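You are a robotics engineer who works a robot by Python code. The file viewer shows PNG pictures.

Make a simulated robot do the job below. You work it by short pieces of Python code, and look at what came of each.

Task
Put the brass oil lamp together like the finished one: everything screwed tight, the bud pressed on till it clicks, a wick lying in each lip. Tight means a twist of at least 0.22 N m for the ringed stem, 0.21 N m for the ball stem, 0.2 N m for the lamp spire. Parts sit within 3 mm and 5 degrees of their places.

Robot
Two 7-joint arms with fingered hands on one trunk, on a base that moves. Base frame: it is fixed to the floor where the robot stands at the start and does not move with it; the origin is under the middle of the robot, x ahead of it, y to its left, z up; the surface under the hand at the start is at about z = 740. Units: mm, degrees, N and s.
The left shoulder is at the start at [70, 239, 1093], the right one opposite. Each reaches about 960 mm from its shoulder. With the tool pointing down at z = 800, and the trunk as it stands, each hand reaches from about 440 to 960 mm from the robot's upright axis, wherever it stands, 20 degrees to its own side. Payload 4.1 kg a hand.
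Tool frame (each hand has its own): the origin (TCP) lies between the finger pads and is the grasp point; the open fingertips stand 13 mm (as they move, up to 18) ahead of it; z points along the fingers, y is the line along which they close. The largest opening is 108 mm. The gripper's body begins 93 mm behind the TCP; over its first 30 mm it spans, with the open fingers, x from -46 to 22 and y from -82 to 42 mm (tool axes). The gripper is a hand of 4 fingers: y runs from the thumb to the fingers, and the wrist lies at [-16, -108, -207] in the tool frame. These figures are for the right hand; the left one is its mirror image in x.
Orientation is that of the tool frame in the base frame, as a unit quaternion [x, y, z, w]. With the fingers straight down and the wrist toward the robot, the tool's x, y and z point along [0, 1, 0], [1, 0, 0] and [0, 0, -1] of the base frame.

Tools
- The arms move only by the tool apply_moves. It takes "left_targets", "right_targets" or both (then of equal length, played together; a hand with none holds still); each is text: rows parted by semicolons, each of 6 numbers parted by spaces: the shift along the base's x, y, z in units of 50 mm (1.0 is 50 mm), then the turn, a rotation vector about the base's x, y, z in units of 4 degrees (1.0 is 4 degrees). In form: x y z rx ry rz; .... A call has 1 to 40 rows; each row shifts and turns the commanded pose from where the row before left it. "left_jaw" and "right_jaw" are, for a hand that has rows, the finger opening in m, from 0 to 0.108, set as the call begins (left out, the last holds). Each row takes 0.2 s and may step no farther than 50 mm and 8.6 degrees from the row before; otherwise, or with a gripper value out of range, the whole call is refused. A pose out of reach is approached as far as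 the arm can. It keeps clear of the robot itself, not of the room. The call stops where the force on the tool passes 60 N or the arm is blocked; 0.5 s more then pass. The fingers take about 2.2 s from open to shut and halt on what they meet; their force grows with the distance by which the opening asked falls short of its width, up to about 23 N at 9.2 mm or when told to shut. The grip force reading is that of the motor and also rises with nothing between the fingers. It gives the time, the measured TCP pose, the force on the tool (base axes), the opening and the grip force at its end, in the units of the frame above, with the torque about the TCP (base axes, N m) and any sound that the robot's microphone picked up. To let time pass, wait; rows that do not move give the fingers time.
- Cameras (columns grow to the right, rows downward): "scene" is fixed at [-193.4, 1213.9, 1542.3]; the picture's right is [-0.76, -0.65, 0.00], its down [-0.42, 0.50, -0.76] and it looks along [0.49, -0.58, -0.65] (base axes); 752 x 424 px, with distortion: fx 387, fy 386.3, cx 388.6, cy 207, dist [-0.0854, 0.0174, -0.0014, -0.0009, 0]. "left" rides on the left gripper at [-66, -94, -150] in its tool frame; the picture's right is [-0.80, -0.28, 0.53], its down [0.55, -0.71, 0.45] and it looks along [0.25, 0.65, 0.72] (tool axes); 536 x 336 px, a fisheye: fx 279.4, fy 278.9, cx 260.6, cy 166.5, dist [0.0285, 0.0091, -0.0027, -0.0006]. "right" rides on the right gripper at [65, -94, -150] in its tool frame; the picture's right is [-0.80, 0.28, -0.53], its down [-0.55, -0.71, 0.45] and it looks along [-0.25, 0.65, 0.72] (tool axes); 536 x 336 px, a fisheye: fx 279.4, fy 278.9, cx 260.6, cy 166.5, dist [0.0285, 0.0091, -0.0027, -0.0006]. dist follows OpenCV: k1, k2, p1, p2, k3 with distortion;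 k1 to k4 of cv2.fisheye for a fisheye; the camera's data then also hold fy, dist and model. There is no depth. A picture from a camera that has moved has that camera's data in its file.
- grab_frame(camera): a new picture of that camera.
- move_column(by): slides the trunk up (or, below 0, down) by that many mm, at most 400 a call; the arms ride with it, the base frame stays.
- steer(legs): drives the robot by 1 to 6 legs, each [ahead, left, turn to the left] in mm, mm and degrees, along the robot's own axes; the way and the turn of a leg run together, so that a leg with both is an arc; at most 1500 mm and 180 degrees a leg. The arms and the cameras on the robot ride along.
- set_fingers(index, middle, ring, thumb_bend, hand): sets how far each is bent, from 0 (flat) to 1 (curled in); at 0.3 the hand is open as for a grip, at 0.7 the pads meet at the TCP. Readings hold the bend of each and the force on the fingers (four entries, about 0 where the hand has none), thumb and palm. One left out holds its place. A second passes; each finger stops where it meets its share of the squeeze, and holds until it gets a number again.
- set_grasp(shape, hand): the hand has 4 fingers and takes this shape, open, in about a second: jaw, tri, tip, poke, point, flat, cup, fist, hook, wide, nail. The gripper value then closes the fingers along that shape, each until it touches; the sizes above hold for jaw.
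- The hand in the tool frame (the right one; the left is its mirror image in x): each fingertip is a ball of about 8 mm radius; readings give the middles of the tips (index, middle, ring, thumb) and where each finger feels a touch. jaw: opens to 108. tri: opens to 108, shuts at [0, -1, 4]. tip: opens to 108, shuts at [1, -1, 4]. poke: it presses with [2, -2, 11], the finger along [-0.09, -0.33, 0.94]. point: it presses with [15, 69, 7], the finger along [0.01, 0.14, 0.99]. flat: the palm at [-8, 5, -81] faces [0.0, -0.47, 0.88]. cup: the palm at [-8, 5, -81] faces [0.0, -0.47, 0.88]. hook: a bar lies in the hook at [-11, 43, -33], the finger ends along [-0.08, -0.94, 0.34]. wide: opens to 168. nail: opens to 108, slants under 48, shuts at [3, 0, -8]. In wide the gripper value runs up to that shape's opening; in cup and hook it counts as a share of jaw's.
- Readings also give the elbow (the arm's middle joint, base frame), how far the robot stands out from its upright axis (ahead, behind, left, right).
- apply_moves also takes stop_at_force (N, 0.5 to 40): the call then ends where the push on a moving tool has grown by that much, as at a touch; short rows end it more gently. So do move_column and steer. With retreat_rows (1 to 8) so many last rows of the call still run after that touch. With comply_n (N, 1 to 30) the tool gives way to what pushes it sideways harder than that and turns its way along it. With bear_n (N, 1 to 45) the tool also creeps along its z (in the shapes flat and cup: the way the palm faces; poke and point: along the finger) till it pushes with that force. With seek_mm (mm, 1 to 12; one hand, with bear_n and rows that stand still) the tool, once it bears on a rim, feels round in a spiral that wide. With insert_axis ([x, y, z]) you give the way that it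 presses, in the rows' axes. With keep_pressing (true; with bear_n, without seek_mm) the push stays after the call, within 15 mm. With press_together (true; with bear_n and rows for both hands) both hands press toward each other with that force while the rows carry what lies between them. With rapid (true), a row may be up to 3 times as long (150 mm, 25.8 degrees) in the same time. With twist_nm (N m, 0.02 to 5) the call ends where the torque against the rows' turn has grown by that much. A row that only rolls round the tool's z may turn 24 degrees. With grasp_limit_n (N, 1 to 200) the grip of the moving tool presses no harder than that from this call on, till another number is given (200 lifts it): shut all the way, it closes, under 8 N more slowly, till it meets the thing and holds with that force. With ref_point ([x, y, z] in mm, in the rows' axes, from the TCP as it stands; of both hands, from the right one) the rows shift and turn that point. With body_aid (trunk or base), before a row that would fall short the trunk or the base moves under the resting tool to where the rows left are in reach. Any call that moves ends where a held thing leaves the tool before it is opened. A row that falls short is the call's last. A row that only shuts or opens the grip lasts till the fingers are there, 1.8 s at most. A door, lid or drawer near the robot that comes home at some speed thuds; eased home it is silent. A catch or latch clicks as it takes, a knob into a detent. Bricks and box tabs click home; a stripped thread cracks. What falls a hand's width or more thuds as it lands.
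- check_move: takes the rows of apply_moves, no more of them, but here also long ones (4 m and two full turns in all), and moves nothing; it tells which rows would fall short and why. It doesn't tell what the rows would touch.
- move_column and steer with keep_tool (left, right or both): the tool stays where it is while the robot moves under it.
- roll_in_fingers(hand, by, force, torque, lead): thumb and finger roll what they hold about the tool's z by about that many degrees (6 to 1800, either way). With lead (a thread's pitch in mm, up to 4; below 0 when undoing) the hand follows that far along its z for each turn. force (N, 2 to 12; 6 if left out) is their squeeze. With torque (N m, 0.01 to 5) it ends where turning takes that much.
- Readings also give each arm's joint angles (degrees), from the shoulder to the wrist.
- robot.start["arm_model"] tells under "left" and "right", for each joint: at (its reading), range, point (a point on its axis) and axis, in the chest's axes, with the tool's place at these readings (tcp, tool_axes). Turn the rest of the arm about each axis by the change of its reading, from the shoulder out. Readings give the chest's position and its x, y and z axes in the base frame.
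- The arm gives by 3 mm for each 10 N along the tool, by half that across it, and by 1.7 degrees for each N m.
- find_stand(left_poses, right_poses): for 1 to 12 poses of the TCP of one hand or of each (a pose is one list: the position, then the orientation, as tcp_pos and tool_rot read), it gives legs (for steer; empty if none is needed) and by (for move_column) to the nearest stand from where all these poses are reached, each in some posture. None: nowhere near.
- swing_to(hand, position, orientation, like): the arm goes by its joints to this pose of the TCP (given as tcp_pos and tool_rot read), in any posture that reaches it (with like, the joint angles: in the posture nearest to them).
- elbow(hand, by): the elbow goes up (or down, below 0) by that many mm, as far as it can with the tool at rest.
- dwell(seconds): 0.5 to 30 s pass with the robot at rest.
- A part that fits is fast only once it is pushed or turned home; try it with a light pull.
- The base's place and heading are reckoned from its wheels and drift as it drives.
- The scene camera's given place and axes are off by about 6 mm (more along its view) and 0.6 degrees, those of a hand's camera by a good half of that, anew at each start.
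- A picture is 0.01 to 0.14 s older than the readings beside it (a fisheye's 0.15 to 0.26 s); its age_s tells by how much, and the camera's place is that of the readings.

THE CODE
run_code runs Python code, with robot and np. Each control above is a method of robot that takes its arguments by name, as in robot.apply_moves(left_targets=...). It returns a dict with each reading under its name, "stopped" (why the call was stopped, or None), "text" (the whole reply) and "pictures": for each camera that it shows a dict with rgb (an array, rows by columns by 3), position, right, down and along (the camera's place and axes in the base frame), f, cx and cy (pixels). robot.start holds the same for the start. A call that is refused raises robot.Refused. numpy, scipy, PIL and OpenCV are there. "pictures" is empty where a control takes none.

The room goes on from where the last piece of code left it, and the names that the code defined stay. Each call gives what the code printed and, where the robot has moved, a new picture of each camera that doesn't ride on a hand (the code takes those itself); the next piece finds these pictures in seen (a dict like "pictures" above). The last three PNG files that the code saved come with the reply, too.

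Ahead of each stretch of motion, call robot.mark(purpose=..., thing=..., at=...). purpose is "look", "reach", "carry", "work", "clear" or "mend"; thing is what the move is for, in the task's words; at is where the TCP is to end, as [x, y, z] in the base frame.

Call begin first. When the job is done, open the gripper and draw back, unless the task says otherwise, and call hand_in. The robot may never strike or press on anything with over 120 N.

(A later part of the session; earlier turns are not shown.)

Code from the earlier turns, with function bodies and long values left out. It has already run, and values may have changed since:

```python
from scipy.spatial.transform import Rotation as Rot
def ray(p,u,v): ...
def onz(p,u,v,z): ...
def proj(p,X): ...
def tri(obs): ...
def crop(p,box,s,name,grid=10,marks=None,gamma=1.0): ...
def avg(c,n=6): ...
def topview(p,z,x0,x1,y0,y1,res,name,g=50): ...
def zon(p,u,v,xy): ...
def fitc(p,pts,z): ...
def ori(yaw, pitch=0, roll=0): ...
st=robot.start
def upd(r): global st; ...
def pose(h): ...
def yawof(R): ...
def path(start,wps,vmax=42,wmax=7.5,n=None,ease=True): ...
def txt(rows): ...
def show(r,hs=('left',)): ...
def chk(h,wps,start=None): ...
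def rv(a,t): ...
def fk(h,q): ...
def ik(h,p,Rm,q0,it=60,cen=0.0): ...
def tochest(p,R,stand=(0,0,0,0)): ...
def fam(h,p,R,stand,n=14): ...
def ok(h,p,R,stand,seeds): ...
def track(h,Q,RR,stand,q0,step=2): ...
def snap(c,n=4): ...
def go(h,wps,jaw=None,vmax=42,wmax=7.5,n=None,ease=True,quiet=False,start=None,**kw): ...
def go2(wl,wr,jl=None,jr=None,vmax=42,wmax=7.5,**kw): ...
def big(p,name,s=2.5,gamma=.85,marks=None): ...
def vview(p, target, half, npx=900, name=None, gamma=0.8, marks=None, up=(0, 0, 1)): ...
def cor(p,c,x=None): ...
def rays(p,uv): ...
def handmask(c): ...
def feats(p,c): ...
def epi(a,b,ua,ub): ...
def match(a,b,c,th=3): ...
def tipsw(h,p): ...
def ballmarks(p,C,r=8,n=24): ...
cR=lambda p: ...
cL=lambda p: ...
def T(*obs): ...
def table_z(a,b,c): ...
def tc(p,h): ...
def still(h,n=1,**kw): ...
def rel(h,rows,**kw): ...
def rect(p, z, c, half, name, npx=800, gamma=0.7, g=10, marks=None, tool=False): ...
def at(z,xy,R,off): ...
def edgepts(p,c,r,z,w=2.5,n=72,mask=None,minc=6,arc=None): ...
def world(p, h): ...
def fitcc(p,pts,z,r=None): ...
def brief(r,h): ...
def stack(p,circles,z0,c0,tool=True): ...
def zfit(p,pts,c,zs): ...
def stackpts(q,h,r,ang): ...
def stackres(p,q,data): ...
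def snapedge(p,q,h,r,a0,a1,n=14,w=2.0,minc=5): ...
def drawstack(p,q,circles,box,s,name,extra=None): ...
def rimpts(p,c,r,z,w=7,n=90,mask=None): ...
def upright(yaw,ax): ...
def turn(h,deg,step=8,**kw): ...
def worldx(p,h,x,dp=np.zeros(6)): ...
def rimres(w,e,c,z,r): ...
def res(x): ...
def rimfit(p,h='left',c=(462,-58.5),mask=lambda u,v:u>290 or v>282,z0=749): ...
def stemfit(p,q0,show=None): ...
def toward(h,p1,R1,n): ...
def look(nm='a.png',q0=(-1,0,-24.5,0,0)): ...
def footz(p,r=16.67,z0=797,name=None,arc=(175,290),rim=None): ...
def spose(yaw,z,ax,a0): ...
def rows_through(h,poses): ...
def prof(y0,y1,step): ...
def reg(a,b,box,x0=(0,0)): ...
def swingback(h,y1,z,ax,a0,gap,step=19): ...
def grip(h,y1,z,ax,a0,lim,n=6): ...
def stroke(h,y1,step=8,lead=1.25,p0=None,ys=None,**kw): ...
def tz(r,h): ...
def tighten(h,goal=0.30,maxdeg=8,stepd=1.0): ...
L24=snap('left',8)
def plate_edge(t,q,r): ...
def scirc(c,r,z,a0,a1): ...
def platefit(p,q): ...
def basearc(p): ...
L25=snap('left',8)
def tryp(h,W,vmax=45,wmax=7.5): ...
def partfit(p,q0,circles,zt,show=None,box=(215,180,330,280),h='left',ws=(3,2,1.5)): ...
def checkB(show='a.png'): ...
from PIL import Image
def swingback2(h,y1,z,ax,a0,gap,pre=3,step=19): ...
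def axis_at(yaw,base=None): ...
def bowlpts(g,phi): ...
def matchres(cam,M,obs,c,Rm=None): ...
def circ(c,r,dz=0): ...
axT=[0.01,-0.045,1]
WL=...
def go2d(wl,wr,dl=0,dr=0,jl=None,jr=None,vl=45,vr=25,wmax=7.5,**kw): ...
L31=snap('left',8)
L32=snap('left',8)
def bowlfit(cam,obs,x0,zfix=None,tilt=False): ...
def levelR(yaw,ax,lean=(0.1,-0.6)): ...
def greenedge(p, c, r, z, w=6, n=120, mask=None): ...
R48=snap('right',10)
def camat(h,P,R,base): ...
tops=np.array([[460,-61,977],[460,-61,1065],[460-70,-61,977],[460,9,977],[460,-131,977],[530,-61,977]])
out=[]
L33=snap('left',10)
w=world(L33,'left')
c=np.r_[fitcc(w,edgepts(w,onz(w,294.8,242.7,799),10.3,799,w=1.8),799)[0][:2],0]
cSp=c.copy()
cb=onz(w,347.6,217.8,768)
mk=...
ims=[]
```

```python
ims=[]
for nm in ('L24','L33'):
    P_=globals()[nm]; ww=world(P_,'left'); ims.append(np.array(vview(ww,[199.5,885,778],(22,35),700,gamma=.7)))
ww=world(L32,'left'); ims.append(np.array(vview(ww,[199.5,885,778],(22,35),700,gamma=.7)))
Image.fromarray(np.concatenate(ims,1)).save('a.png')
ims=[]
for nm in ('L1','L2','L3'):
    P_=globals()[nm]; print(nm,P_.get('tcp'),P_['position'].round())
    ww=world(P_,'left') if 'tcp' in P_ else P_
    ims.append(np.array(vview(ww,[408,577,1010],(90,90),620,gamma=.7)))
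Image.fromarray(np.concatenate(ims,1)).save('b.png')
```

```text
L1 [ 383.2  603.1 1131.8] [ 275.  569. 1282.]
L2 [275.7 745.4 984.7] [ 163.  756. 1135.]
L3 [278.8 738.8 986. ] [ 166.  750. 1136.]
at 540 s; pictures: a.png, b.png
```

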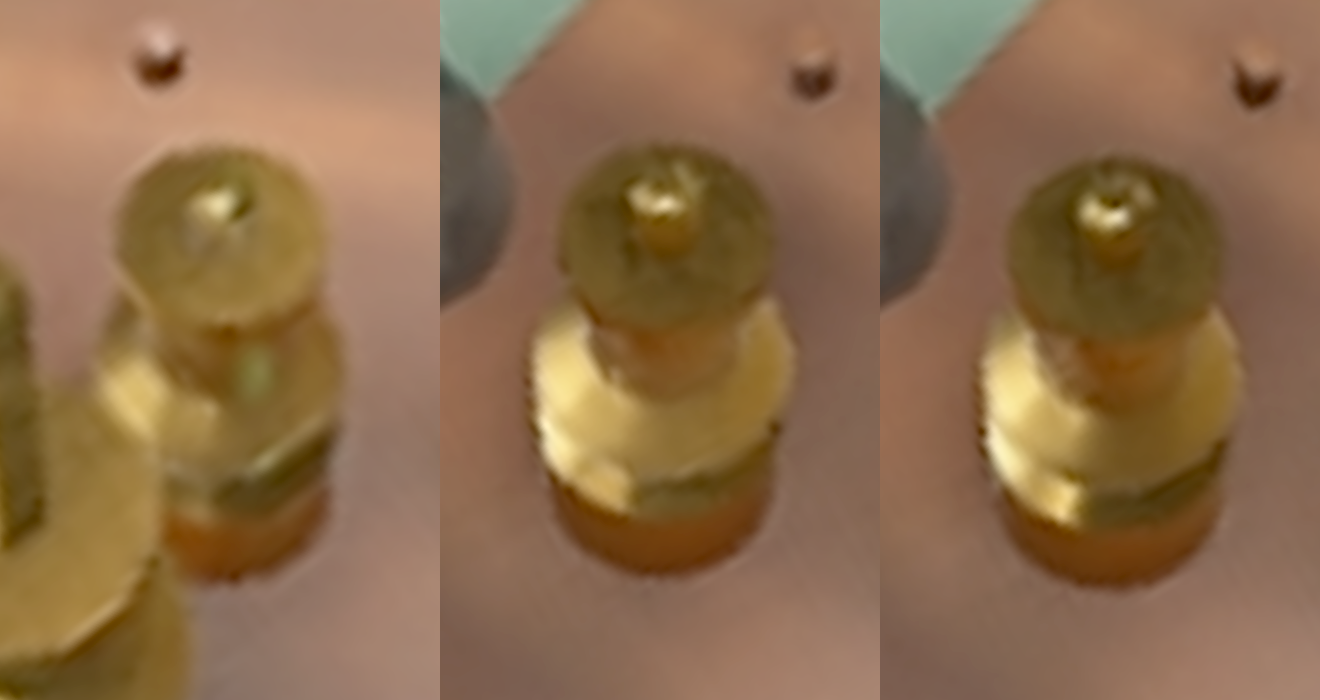

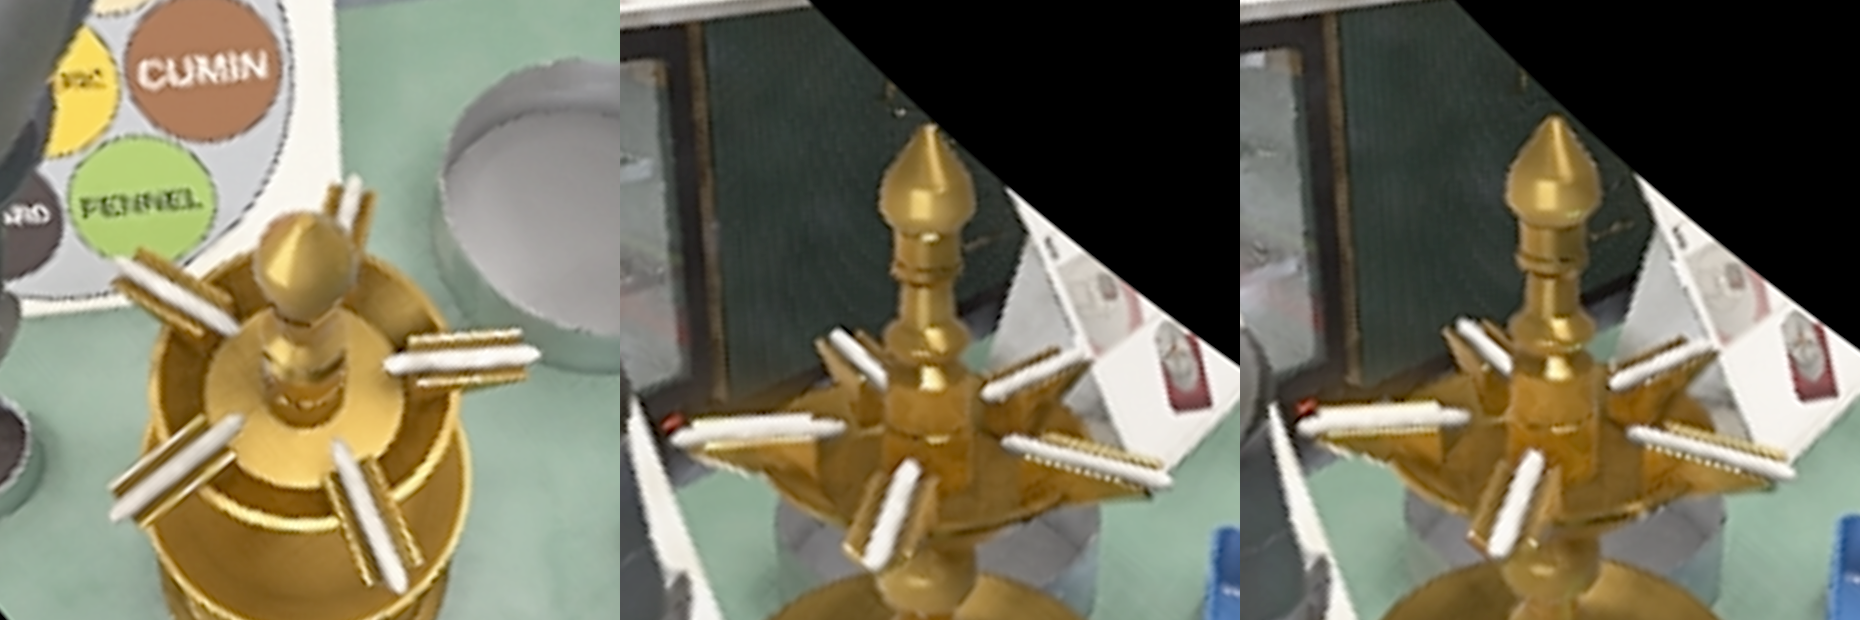

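```python
aT=np.array([-0.5,1.0,0]); RS=upright(15,axT)
PS=at(767.5,cSp[:2],RS,aT); print(PS)
Rpk=ori(-3,0,30); Ppk=np.array([330,-270,1130])-Rpk.apply([65,-94,-150])
WLs=[(np.r_[PS[:2],815],RS),(PS,RS)]
print(tryp('left',WLs,14),tryp('right',[(Ppk,Rpk)],22))
robot.mark(purpose='reach',thing='lamp spire',at=PS.round(1).tolist())
if 'every' in tryp('left',WLs,14) and 'every' in tryp('right',[(Ppk,Rpk)],22):
    r=go2d(WLs,[(Ppk,Rpk)],jl=0.041,vl=13,vr=22)
    L34=snap('left',10); R49=snap('right',10)
    CS=[(0,10.35,0,360),(47.6,12.8,165,310)]
    q,e=partfit(L34,[-0.8,2.4,-31.5,0.01,-0.045],CS,L34['tcp'][2]*0-(799-L34['tcp'][2]),'a.png',box=(205,170,330,290),ws=(4,3,2,1.5)); print(q.round(3),e,stackpts(q,36,0,np.zeros(1))[0].round(1),st['left_fingertips'])
    crop(R49,(0,0,536,336),2,'b.png',gamma=.8,grid=50)
```

```text
[198.70581419 884.59419348 767.45005304]
8 rows: every row is in reach 9 rows: every row is in reach
t 542.9 [198.4, 885.0, 767.8] yaw 15.1 F [-0.6, -0.4, -0.7] mean None T [-0.01, 0.0, 0.0] gap 41.8 grip 0.1 touch None  []
t 542.9 [423.0, -254.4, 967.3] yaw -3.0 F [0.3, -0.7, -0.4] mean None T [0.0, -0.01, -0.01] gap 27.9 grip 0.1 touch None  []
[-5.9300e-01  4.0310e+00 -3.1203e+01  1.7000e-02 -5.0000e-02] 0.13 [0.  2.2 4.7] [[-9.0, 28.5, 3.8], [8.9, 28.9, 4.4], [27.2, -7.4, -60.0], [2.0, -28.6, 3.0]]
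at 543 s; pictures: scene, a.png, b.png
```

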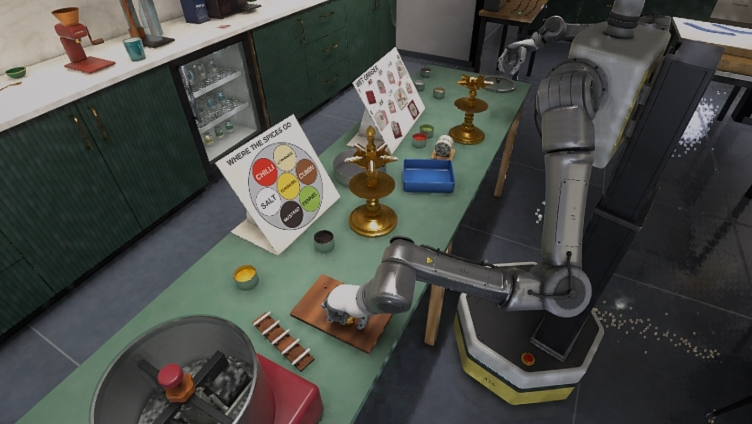

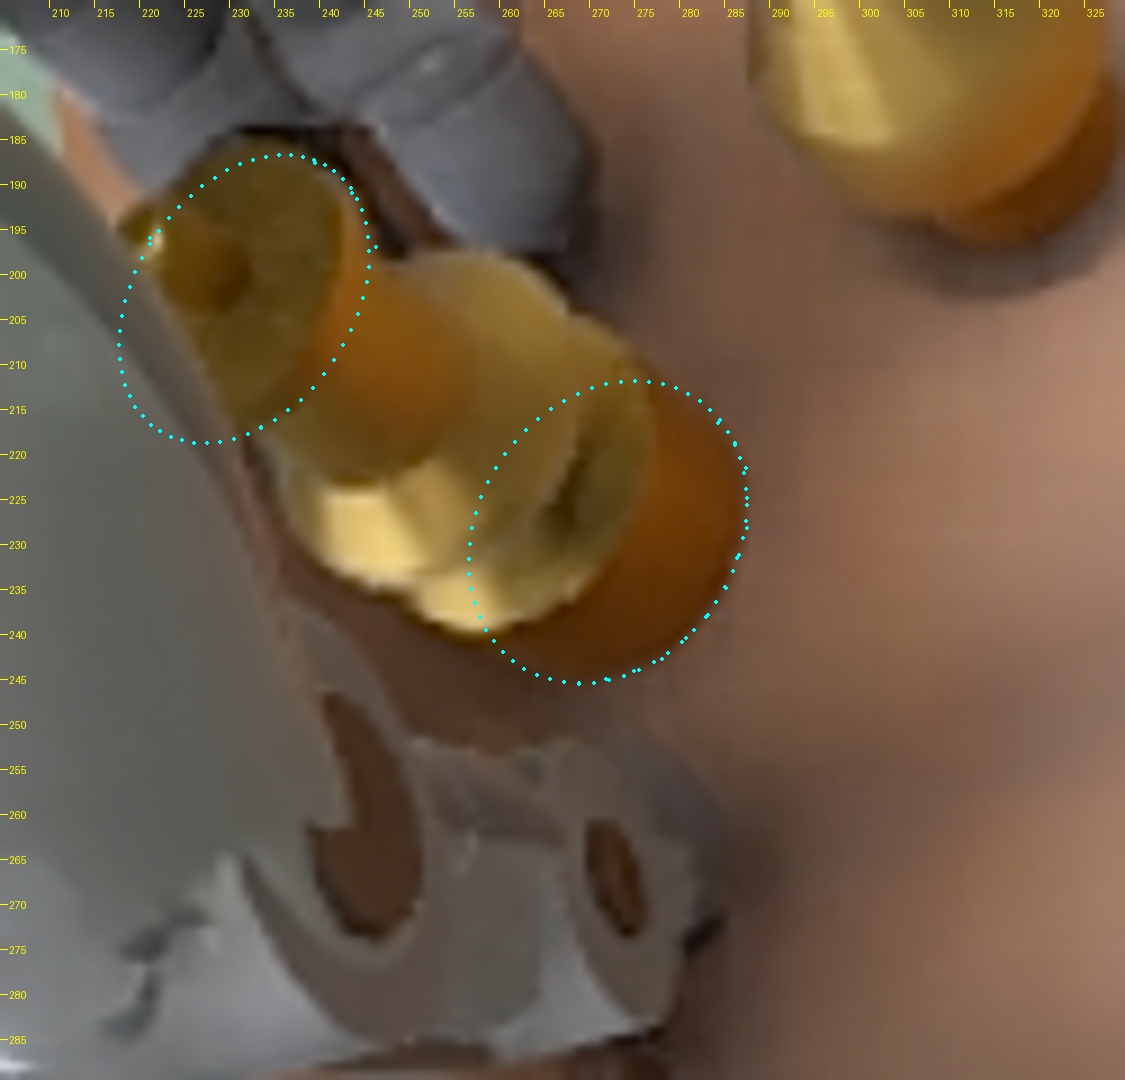

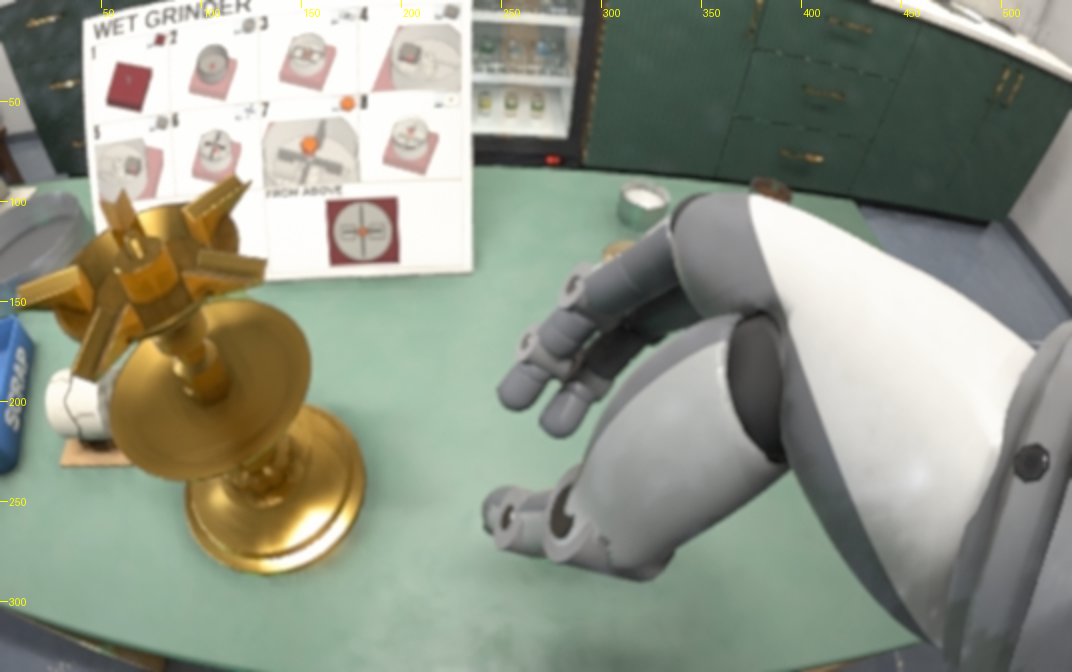

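```python
t=globals()['t']; tL=tc(L34,'left')
b0=stackpts(q,47.6,0,np.zeros(1))[0]; dn=L34['R'].inv().apply([0,0,-1.]); print(b0,dn)
def ringT(h,r,b=b0,d=dn):
    e1=np.cross([0,1,0],d);e1/=np.linalg.norm(e1);e2=np.cross(d,e1); a=np.linspace(0,2*np.pi,48,endpoint=False)
    return b-h*d+r*(np.outer(np.cos(a),e1)+np.outer(np.sin(a),e2))
mk=np.concatenate([proj(tL,ringT(h,r)) for h,r in [(0,12.8),(14,12.8),(24,12.8),(50,10.3)]]+[proj(tL,[b0-57*dn])])
crop(L34,(210,175,300,255),12,'a.png',gamma=.6,marks=mk,grid=5)
```

```text
[ 0.20286803  1.65576818 16.33134759] [ 0.00716384 -0.04325087  0.99903856]
at 543 s; pictures: a.png
```

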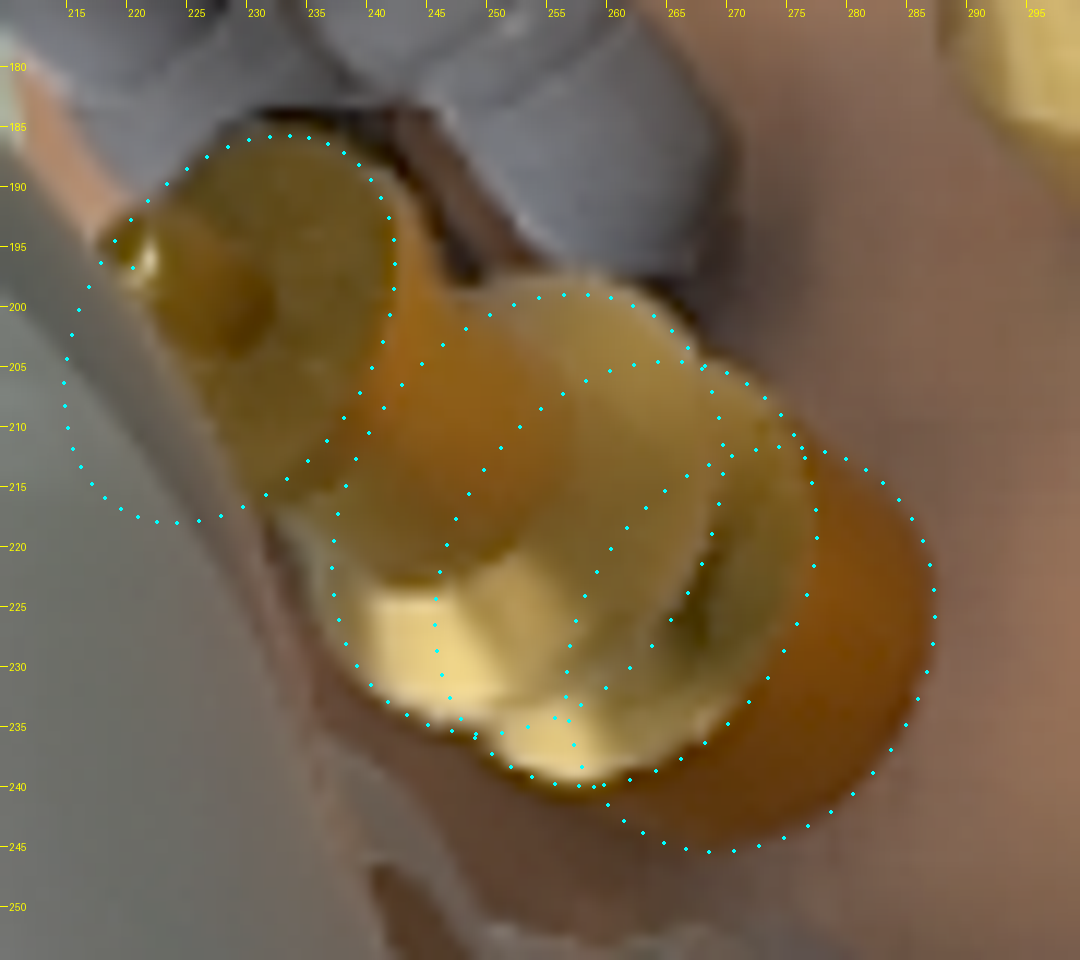

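```python
r=rel('left',[(0.4,0.1,-1.1),(0.4,0.1,-1.1)]+[(0,0,0)]*8,left_jaw=0.0,grasp_limit_n=16); brief(r,'left'); print(r['left_finger forces'])
robot.mark(purpose='carry',thing='lamp spire',at=[461.5,-58,996])
r=rel('left',[(0,0,1.5),(0,0,3),(0,0,5),(0,0,8),(0,0,10),(0,0,6),(0,0,0),(0,0,0)]); brief(r,'left'); print(r['left_finger forces'])
L35=snap('left',10)
CS=[(0,10.3,100,300),(25.5,13.3,60,130),(50.5,12.8,185,300)]
q,e=partfit(L35,[-0.2,3.3,-36.5,0.007,-0.043],CS,-36.4,'a.png',box=(205,170,310,270),ws=(2.5,2,1.5)); print(q.round(3),e,stackpts(q,50.5,0,np.zeros(1))[0].round(1))
```

```text
t 546.1 [200.2, 885.6, 764.3] yaw 15.1 F [-1.6, -0.7, 2.4] mean [-0.14, 0.13, 0.85] T [-0.04, 0.04, 0.01] gap 15.0 grip 16.1 touch [[-8.2, 8.7, 3.4], [7.0, 6.5, 4.3], None, [-0.9, -13.4, 2.5]]  []
[7.9, 5.5, 0.1, 0.0, 15.2, 0.0]
t 548.2 [197.2, 886.7, 799.4] yaw 15.1 F [0.5, -0.4, -1.3] mean [-0.06, 0.13, -0.75] T [-0.01, 0.04, -0.01] gap 14.9 grip 15.9 touch [[-8.8, 10.6, 4.9], [7.4, 6.0, 3.9], None, [-0.4, -13.3, 4.1]]  []
[7.8, 6.1, 0.0, 0.0, 13.5, 0.0]
[-1.5540e+00  3.6800e-01 -3.6448e+01  9.0000e-03 -3.0000e-03] 0.34 [-1.1  0.2 14. ]
at 548 s; pictures: scene, a.png
```

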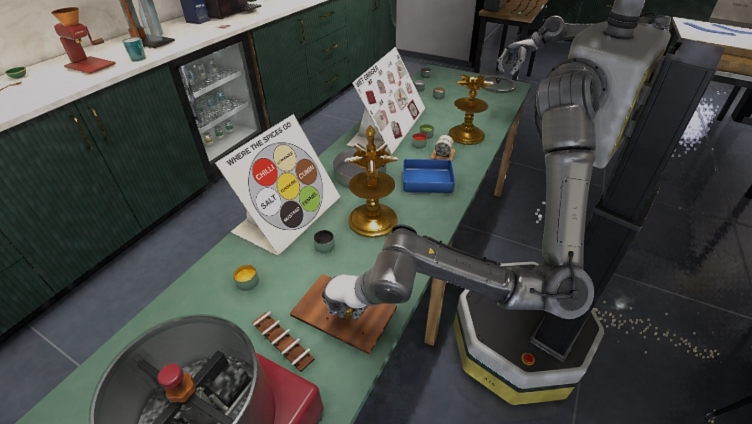

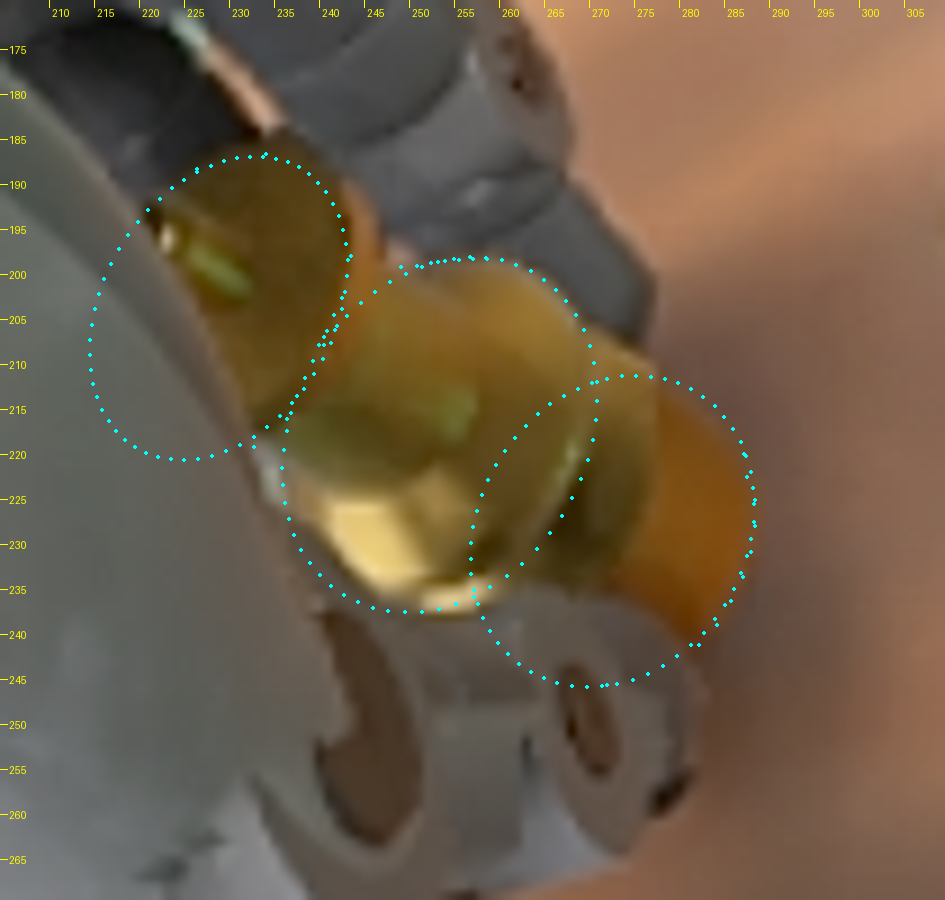

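```python
axSp=[0.007,-0.04,1]; bSp=np.array([-1.1,0.2,14.0])
def pathTo(yend,ymid,zend,off=bSp,ax=axSp,xy=(461.8,-57.5),zmid=1170):
    Re=upright(yend,ax); Pe=at(zend,xy,Re,off); p,R=pose('left'); y0=yawof(R)
    return [(np.array([p[0]+8,p[1]-8,900]),upright(y0*.7+ymid*.3,ax)),(np.array([245,825,1030.]),upright(y0*.3+ymid*.7,ax)),(np.array([395,640,zmid-5.]),upright(ymid,ax)),(np.array([485,380,zmid+5.]),upright(ymid,ax)),(np.array([492,150,max(1145,zend+85)]),upright(ymid*.7+yend*.3,ax)),(np.array([472,-15,Pe[2]+40]),upright(ymid*.2+yend*.8,ax)),(Pe,Re)]
for ye in (40,20,-15):
    for ym in (15,0,-15,-28):
        print(ye,ym,tryp('left',pathTo(ye,ym,1014),46))
```

```text
40 15 33 rows: every row is in reach
40 0 33 rows: every row is in reach
40 -15 33 rows: every row is in reach
40 -28 35 rows: every row is in reach
20 15 33 rows: every row is in reach
20 0 33 rows: every row is in reach
20 -15 33 rows: every row is in reach
20 -28 33 rows: every row is in reach
-15 15 33 rows: every row is in reach
-15 0 33 rows: every row is in reach
-15 -15 33 rows: every row is in reach
-15 -28 33 rows: every row is in reach
at 548 s; pictures: scene
```

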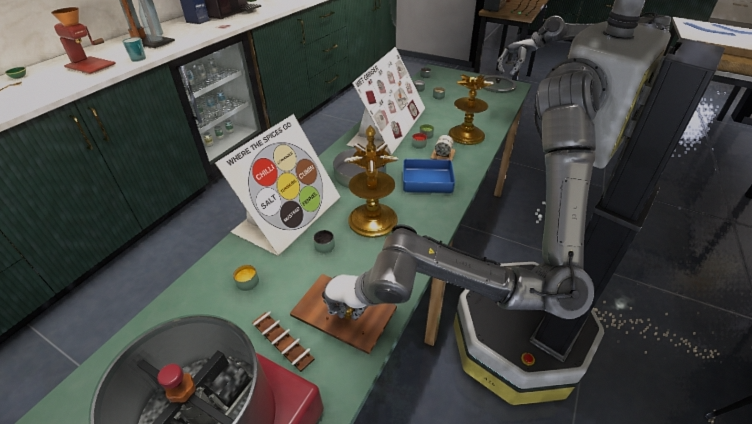

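```python
rows=path(pose('left'),pathTo(40,0,1014),46,7.5)[0]
r=robot.check_move(left_targets=txt(rows[:20])); print(r['text']); print(r.keys())
print(st['left_elbow'],st['left_joint angles'],st['chest position'])
```

```text
every row is in reach
left fingertips at the last pose, as now bent (base frame): [[499.0, 387.0, 1171.0], [496.0, 406.0, 1171.0], [478.0, 424.0, 1245.0], [467.0, 396.0, 1171.0]]
dict_keys(['stopped', 'text', 'every row is in reach', 'left fingertips at the last pose, as now bent (base frame)', 'pictures'])
[-157.7, 633.1, 929.1] [-28.0, 32.3, 46.6, 111.2, 56.2, -70.7, -15.5] [-64.2, 182.0, 1206.7]
at 548 s; pictures: scene
```

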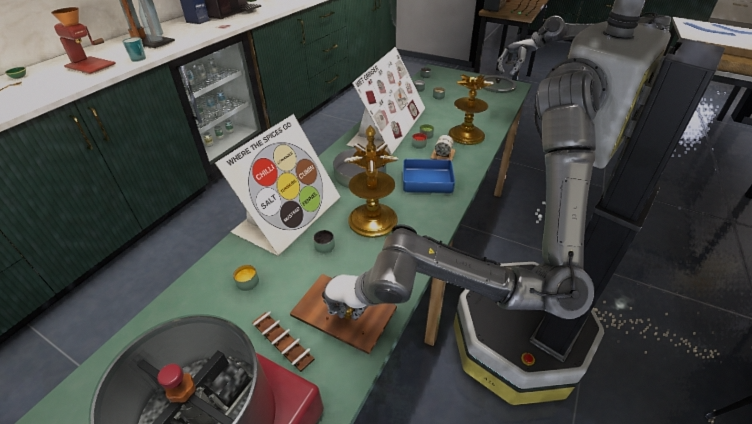

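```python
am=robot.start['arm_model']['left']; print(am if len(str(am))<2500 else str(am)[:2500])
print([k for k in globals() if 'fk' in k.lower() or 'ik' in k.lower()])
```

```text
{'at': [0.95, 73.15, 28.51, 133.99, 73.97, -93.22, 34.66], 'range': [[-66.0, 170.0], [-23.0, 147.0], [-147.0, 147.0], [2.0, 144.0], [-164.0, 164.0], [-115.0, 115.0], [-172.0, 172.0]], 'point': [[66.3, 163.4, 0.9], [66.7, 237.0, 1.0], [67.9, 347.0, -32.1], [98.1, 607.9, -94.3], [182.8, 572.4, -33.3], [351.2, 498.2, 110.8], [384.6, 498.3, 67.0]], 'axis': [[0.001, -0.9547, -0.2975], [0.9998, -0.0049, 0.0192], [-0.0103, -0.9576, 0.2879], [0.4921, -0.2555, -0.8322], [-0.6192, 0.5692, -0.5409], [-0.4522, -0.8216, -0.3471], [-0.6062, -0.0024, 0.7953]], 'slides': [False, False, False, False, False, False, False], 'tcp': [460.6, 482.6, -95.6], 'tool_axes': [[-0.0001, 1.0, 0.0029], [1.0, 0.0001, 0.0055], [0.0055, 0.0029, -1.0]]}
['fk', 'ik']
at 548 s; pictures: none, as the robot has not moved
```

```python
def simpath(q0,start,W,chest,vmax=45,cen=0.0):
    rows,Q,RR=path(start,W,vmax,7.5); q=np.array(q0,float); out=[]
    for P,R in zip(Q,RR):
        q,e1,e2,pts=ik('left',P-chest,R.as_matrix(),q,cen=cen); out.append((q.copy(),pts+chest,e1,P))
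    return out
def segd(a,b,c):
    d=b-a; t_=np.clip((c-a)@d/(d@d),0,1); return np.linalg.norm(a+t_*d-c)
OB=np.array([[405,579,1060]]+[[405+75*np.cos(a),579+75*np.sin(a),975] for a in np.linspace(0,6.28,12)])
def clear(pts): return min(min(segd(pts[1],pts[3],c),segd(pts[3],pts[5],c)) for c in OB)
chest=np.array([-62,181,1206.])
q0=L31.get('q')
s0=(L31['tcp'],L31['R']); W=WL[2:-1]+[(np.array([200,885,850.]),upright(15,axT))]
qs=ik('left',L31['tcp']-chest,L31['R'].as_matrix(),[100,15,-100,105,45,-45,85])[0]; print(qs.round())
for cen in (0,0.02,0.1):
    o=simpath(qs,s0,W,chest,cen=cen); print(cen,o[-1][0].round(),o[-1][1][3].round())
for ye,ym in ((40,15),(40,0),(40,-28),(-15,-28)):
  for cen in (0,0.05):
    o=simpath(st['left_joint angles'],pose('left'),pathTo(ye,ym,1014),chest,46,cen)
    print(ye,ym,cen,'min clear',round(min(clear(x[1]) for x in o)),'end',o[-1][0].round(),[x[1][3].round().tolist() for x in o[14::4]])
```

```text
[105.  18. -96. 108.  53. -59.  97.]
0 [ 106.  145. -145.  114.   81.  -20.    3.] [-180.  734. 1246.]
0.02 [  59.  122. -121.  115.  124.   11.  -20.] [ -47.  768. 1352.]
0.1 [  51.  121. -116.  115.  121.   13.  -16.] [ -38.  768. 1356.]
40 15 0 min clear 327 end [-64. 145.  75. 142.  58. -58. 153.] [[31.0, 801.0, 1222.0], [86.0, 649.0, 1502.0], [218.0, 652.0, 1410.0], [218.0, 652.0, 1410.0], [219.0, 652.0, 1409.0]]
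40 15 0.05 min clear 327 end [-64. 145.  75. 142.  58. -58. 153.] [[3.0, 796.0, 1277.0], [100.0, 688.0, 1461.0], [218.0, 652.0, 1410.0], [218.0, 652.0, 1410.0], [219.0, 652.0, 1409.0]]
40 0 0 min clear 325 end [-64. 145.  75. 142.  57. -58. 153.] [[18.0, 802.0, 1213.0], [74.0, 669.0, 1488.0], [219.0, 652.0, 1410.0], [219.0, 652.0, 1409.0], [219.0, 652.0, 1409.0]]
40 0 0.05 min clear 325 end [-64. 145.  75. 142.  57. -58. 153.] [[-4.0, 799.0, 1253.0], [85.0, 704.0, 1449.0], [219.0, 652.0, 1410.0], [219.0, 652.0, 1409.0], [219.0, 652.0, 1409.0]]
40 -28 0 min clear 318 end [-64. 145.  75. 142.  57. -58. 153.] [[9.0, 802.0, 1208.0], [61.0, 701.0, 1460.0], [159.0, 635.0, 1480.0], [219.0, 652.0, 1408.0], [219.0, 652.0, 1408.0], [220.0, 654.0, 1405.0]]
40 -28 0.05 min clear 318 end [-64. 145.  75. 142.  57. -58. 153.] [[-4.0, 801.0, 1234.0], [65.0, 723.0, 1431.0], [161.0, 639.0, 1475.0], [219.0, 652.0, 1408.0], [219.0, 652.0, 1408.0], [220.0, 654.0, 1405.0]]
-15 -28 0 min clear 318 end [-64. 145.  74. 142.  52. -37. 103.] [[13.0, 802.0, 1217.0], [71.0, 687.0, 1472.0], [177.0, 638.0, 1465.0], [219.0, 653.0, 1407.0], [220.0, 653.0, 1407.0]]
-15 -28 0.05 min clear 318 end [-64. 145.  74. 142.  52. -37. 103.] [[1.0, 800.0, 1243.0], [75.0, 712.0, 1443.0], [177.0, 638.0, 1465.0], [219.0, 653.0, 1407.0], [220.0, 653.0, 1407.0]]
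at 548 s; pictures: none, as the robot has not moved
```

```python
x_,R_,pts_,ax_=fk('left',st['left_joint angles']); S=pts_[1]+chest; E=pts_[3]+chest; Wr=pts_[5]+chest
print(S.round(),E.round(),Wr.round(),st['left_elbow'],(x_+chest).round(),pose('left')[0])
Lu,Lf=np.linalg.norm(E-S),np.linalg.norm(Wr-E); wt=pose('left')[1].inv().apply(Wr-(x_+chest)); print(Lu,Lf,wt)
def swivel(P,R):
    Wp=P+R.apply(wt); d=Wp-S; D=np.linalg.norm(d); d/=D; a=(Lu**2-Lf**2+D*D)/2/D; r=np.sqrt(max(Lu**2-a*a,0))
    dn=np.array([0,0,-1.]); dn=dn-d*(dn@d); dn/=np.linalg.norm(dn); sd=np.cross(d,dn)
    out=[]
    for ang in range(-30,121,10):
        e=S+a*d+r*(np.cos(np.radians(ang))*dn+np.sin(np.radians(ang))*sd)
        out.append((ang,e,min(min(segd(S,e,c),segd(e,Wp,c)) for c in OB)))
    return out
rows,Q,RR=path(pose('left'),pathTo(40,0,1014),46,7.5)
for P,R in list(zip(Q,RR))[::3]:
    o=swivel(P,R); print(P.round(),[round(x[2]) for x in o])
def swang(P,R,e):
    Wp=P+R.apply(wt); d=Wp-S; d/=np.linalg.norm(d); dn=np.array([0,0,-1.]); dn=dn-d*(dn@d); dn/=np.linalg.norm(dn); sd=np.cross(d,dn); v=np.array(e)-S
    return np.degrees(np.arctan2(v@sd,v@dn))
print('now',swang(*pose('left'),st['left_elbow']),'at lamp earlier',swang(np.array([462,-57,961.]),ori(-15),[396,340,1149]),swang(np.array([463,-59,952.]),ori(-63),[399,358,1317]))
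```

```text
[  -6.  417. 1209.] [-157.  632.  929.] [  76.  873. 1004.] [-157.7, 633.1, 929.1] [195. 886. 802.] [197.2 886.7 799.4]
384.2319943983128 342.96316812163656 [  15.94151409 -109.2872859  -206.42821857]
[197. 887. 799.] [201, 243, 278, 308, 332, 351, 363, 366, 366, 366, 366, 366, 366, 366, 366, 366]
[203. 881. 882.] [179, 224, 265, 301, 331, 354, 371, 377, 378, 378, 378, 378, 378, 378, 378, 378]
[230. 845. 998.] [138, 186, 235, 280, 318, 350, 374, 389, 394, 394, 394, 394, 394, 394, 394, 394]
[ 284.  781. 1083.] [91, 132, 181, 232, 279, 319, 351, 376, 391, 392, 392, 392, 392, 392, 392, 392]
[ 359.  695. 1149.] [78, 75, 102, 148, 199, 250, 295, 333, 353, 358, 358, 358, 358, 358, 358, 358]
[ 417.  596. 1168.] [108, 76, 63, 75, 110, 159, 211, 260, 294, 313, 325, 329, 329, 329, 329, 329]
[ 465.  479. 1174.] [197, 147, 105, 72, 67, 83, 115, 162, 209, 245, 276, 301, 318, 328, 331, 331]
[ 486.  357. 1175.] [302, 254, 203, 154, 115, 90, 88, 86, 116, 161, 209, 254, 294, 327, 352, 369]
[ 491.  234. 1161.] [378, 345, 306, 259, 212, 170, 142, 136, 124, 129, 158, 200, 248, 296, 340, 378]
[ 491.  115. 1135.] [412, 390, 363, 332, 299, 261, 230, 210, 204, 214, 217, 235, 264, 300, 336, 371]
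[ 475.    3. 1080.] [427, 413, 396, 377, 355, 335, 316, 300, 290, 290, 299, 316, 333, 351, 372, 394]
[ 460.  -57. 1028.] [430, 420, 409, 396, 382, 369, 358, 349, 344, 343, 347, 355, 366, 379, 392, 405]
now 46.367139454762835 at lamp earlier 81.86627977889002 122.25827760718049
at 548 s; pictures: none, as the robot has not moved
```

```python
def pathTo(yend,ymid,zend,off=bSp,ax=axSp,xy=(461.8,-57.5),mid=((215,800,1010),(300,620,1130),(385,400,1165),(445,170,1140))):
    Re=upright(yend,ax); Pe=at(zend,xy,Re,off); p,R=pose('left'); y0=yawof(R)
    return [(np.array([p[0]+2,p[1]-8,890]),upright(y0*.8+ymid*.2,ax)),(np.array(mid[0],float),upright(y0*.4+ymid*.6,ax)),(np.array(mid[1],float),upright(ymid,ax)),(np.array(mid[2],float),upright(ymid,ax)),(np.array(mid[3],float),upright(ymid*.7+yend*.3,ax)),(np.array([Pe[0]+2,Pe[1]+40,Pe[2]+40]),upright(ymid*.2+yend*.8,ax)),(Pe,Re)]
for ye,ym in((40,15),(40,0),(20,0)):
    W=pathTo(ye,ym,1014); rows,Q,RR=path(pose('left'),W,46,7.5)
    print(ye,ym,tryp('left',W,46),[min(round(x[2]) for x in swivel(P,R)[3:]) for P,R in list(zip(Q,RR))[::2]])
```

```text
40 15 32 rows: left hand would fall short: row 9, 10, 11, 12, 13, 14, 15, 16, 17, 18, 19, 20, 21, 22, 23, 24, 25, 26, 27, 28, 29, 30, 31, 32 (row 9: joint 1, 4 at it [308, 305, 298, 285, 263, 220, 150, 77, 65, 79, 87, 118, 167, 214, 270, 322, 343]
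40 0 32 rows: left hand would fall short: row 10, 11, 12, 13, 14, 15, 16, 17, 18, 19, 20, 21, 22, 23, 24, 25, 26, 27, 28, 29, 30, 31, 32 (row 10: joint 1, 4 at its  [308, 305, 300, 288, 269, 229, 169, 97, 58, 70, 83, 101, 150, 202, 261, 318, 343]
20 0 32 rows: left hand would fall short: row 10, 11, 12, 13, 14, 15, 16, 17, 18, 19, 20, 21, 22, 23, 24, 25, 26, 27, 28, 29, 30, 31, 32 (row 10: joint 1, 4 at its  [308, 305, 300, 288, 269, 229, 169, 97, 58, 70, 83, 97, 141, 188, 238, 286, 305]
at 548 s; pictures: scene
```

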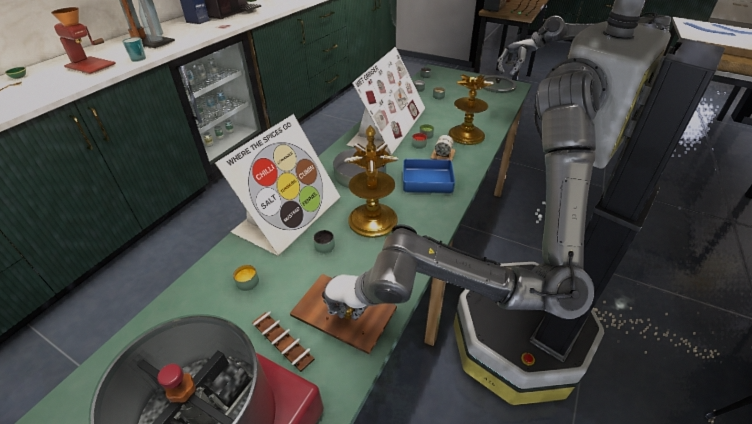

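```python
MID=((245,825,1030),(395,640,1165),(485,380,1175),(492,150,1145))
W=pathTo(38,0,1014,mid=MID); s=tryp('left',W,46); print(s)
if 'every' in s:
    r=go('left',W,vmax=46,quiet=True); brief(r,'left'); print(r['left_joint angles'],r['left_elbow'])
    L36=snap('left',10); R50=snap('right',10)
    crop(L36,(200,150,400,320),5.5,'a.png',gamma=.7); crop(R50,(0,30,170,200),5,'b.png',gamma=.7)
```

```text
33 rows: every row is in reach
t 556.5 [461.5, -57.1, 1029.5] yaw 37.8 F [0.2, 0.5, -0.8] mean None T [0.01, -0.03, -0.03] gap 15.5 grip 16.1 touch [[-8.6, 9.9, 3.1], [5.7, 7.2, 4.3], None, [-0.9, -11.4, 3.0]]  []
[114.4, -1.5, -90.7, 85.9, 85.7, -98.6, 145.7] [347.4, 217.2, 1330.4]
at 556 s; pictures: scene, a.png, b.png
```

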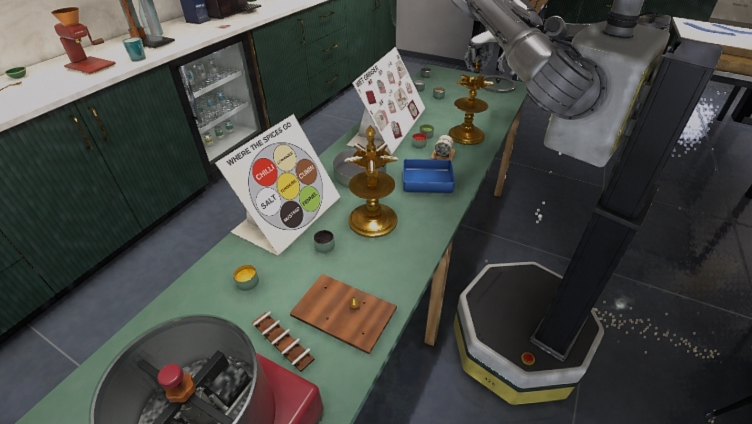

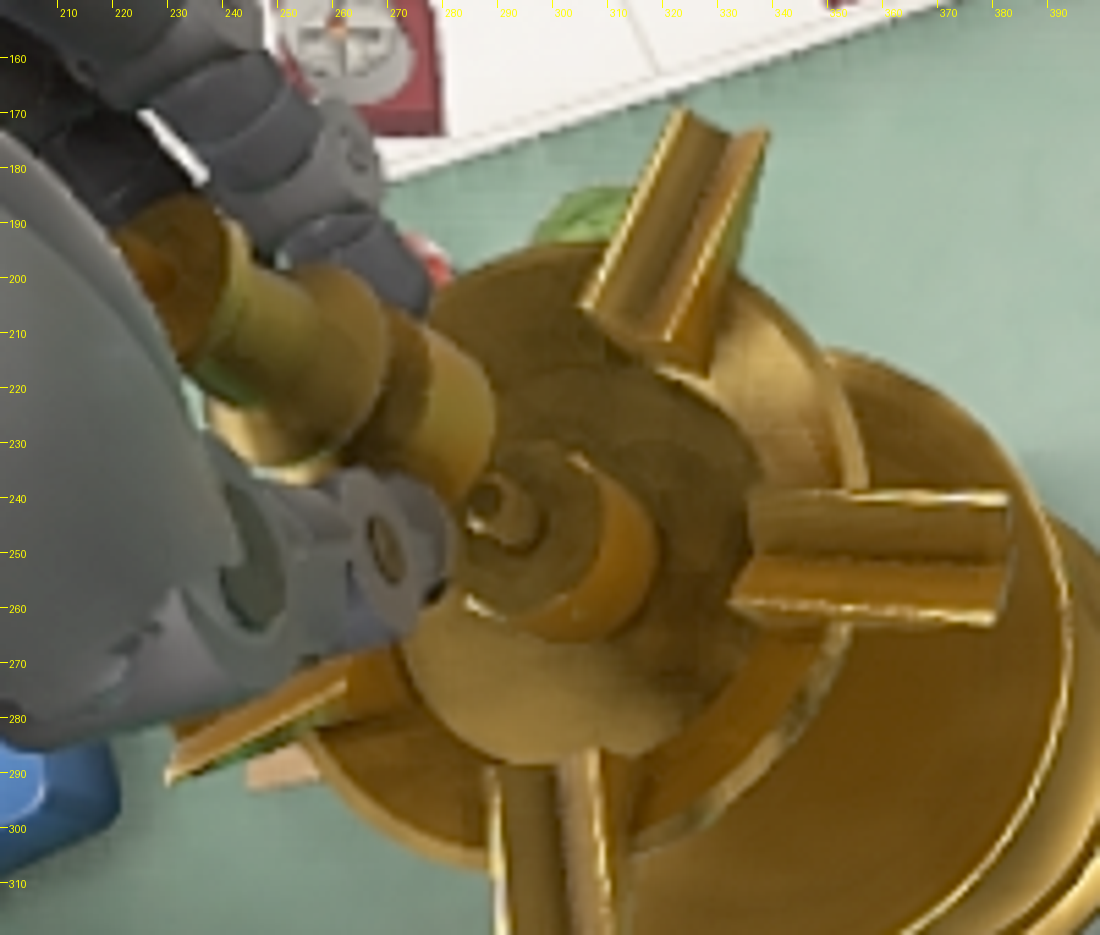

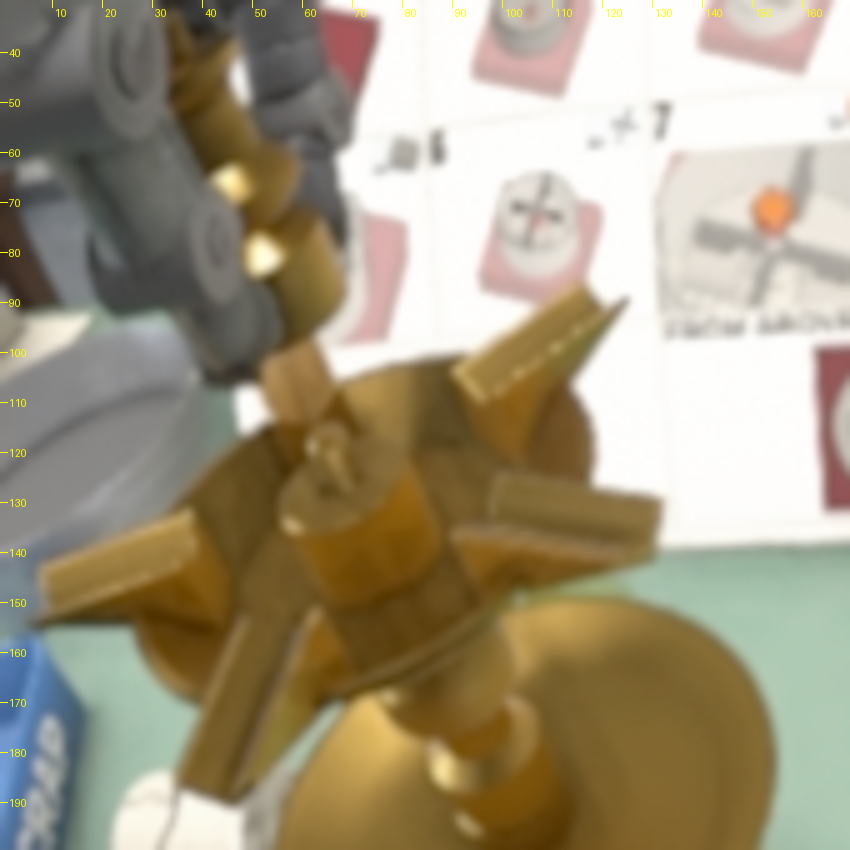

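```python
w=world(L36,'left')
o36=dict(o=[(323.5,169.5),(339,173.2),(383,239.5),(380,262.3),(230,291.5)],i=[(305.5,205),(320.8,211.5),(336,239),(332.5,259.3),(288.7,289),(307.5,286),(262.5,273.5)])
x,e=bowlfit(w,o36,[462,-57,977,52.6,0,0],tilt=True); up=Rot.from_rotvec([x[4],x[5],0]).apply([0,0,1.]); print(x[:4].round(1),np.degrees(up[:2]).round(1),e)
x,e=bowlfit(w,o36,[462,-57,977,52.6]); print(x.round(1),e); xb36=x.copy()
c=x[:3]; print([onz(w,288.5,240.3,c[2]+h).round(1) for h in(8,9,10,11)])
CS=[(0,10.3,60,300),(25.5,13.3,60,130),(50.5,12.8,150,300)]
q,e=partfit(L36,[-1.3,2,-36.5,0.007,-0.04],CS,-36.4,None,ws=(2,1.5,1.2)); b=stackpts(q,50.5,0,np.zeros(1))[0]; print(q.round(3),e,b.round(1),(L36['tcp']+L36['R'].apply(b)).round(1))
tL=tc(L36,'left'); a_=np.linspace(0,2*np.pi,40,endpoint=False)
mk=np.concatenate([proj(w,circ(c,12.7)),proj(w,circ(c,3.7,10))[::3],proj(w,circ(c,12.7,-20))]+[proj(tL,stackpts(q,h,r_,a_)) for h,r_ in[(0,10.3),(25.5,13.3),(36.2,12.8),(50.5,12.8)]])
crop(L36,(215,175,325,275),10,'a.png',gamma=.6,marks=mk,grid=5)
```

```text
[459.9 -58.4 980.2  58.3] [0.6 0.2] 0.2648901823768668
[459.9 -58.2 980.   58.2] 0.29289248074446306
[array([461.8, -56.9, 988. ]), array([461.6, -57.5, 989. ]), array([461.4, -58.1, 990. ]), array([461.2, -58.7, 991. ])]
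[-1.2420e+00  1.9690e+00 -3.6382e+01 -1.7000e-02 -4.8000e-02] 0.17 [-2.1 -0.5 14.1] [ 463.   -58.8 1015.5]
at 556 s; pictures: a.png
```

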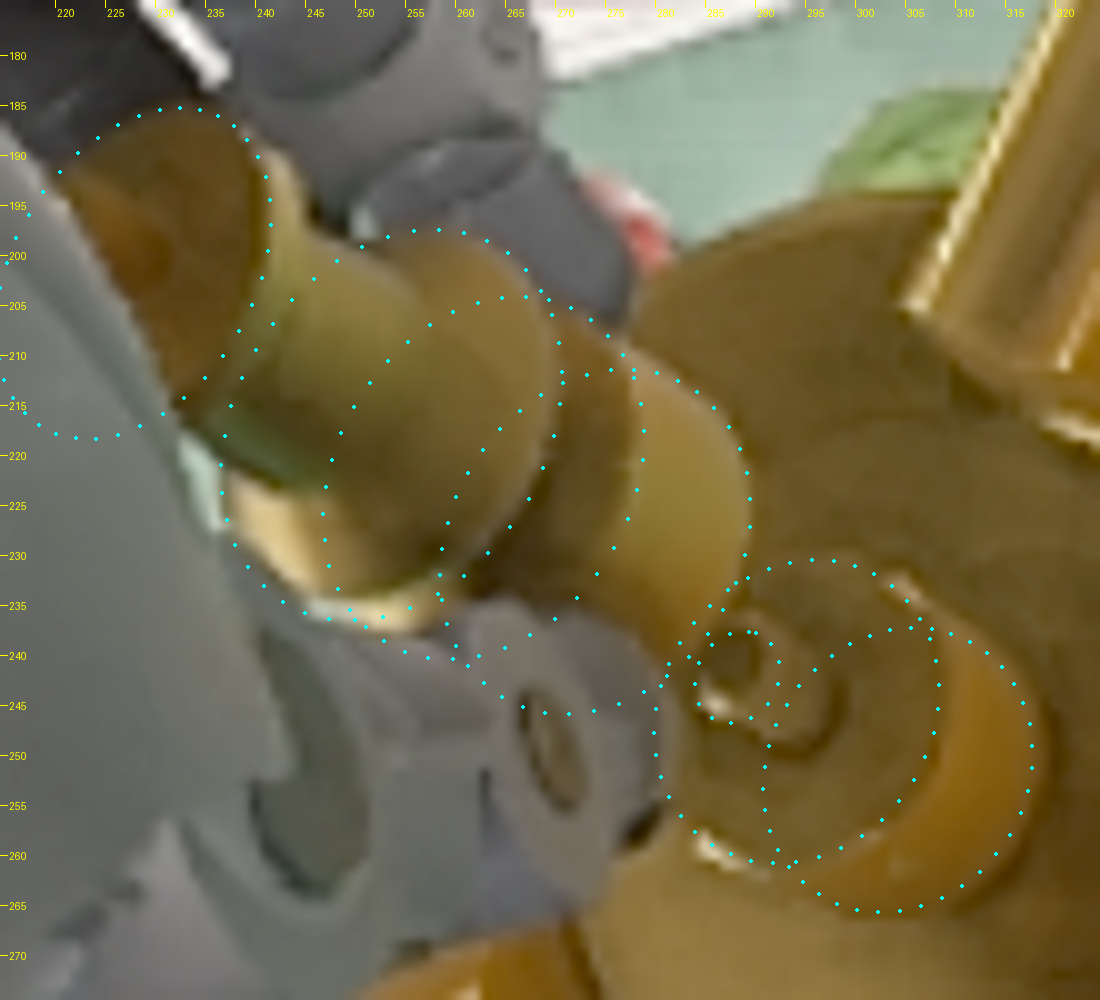

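```python
wr=world(R50,'right')
o50=dict(o=[(7.7,143.5),(5,154),(35,186.5),(47.5,190),(132.3,129.5),(129.5,141.5),(116.5,86.5),(125.3,89)],i=[(38,132),(48.8,153),(62.5,151.5),(90,136.5),(98,125.5),(90.5,103.5),(96.5,109.5)])
xr,e=bowlfit(wr,o50,[460,-61,980,58]); print(xr.round(1),e)
sh=xr[:3]-xb36[:3]; print('shift',sh)
toR=lambda P:proj(wr,L36['tcp']+L36['R'].apply(P)+sh)
mk=np.concatenate([proj(wr,circ(xr[:3],12.7)),proj(wr,circ(xr[:3],3.7,10))[::3]]+[toR(stackpts(q,h,r_,a_)) for h,r_ in[(0,10.3),(25.5,13.3),(50.5,12.8)]])
crop(R50,(20,30,110,150),9,'a.png',gamma=.7,marks=mk,grid=5)
```

```text
[460.5 -63.  978.3  57.3] 0.9474486129419382
shift [ 0.55980679 -4.80762805 -1.70548114]
at 556 s; pictures: a.png
```

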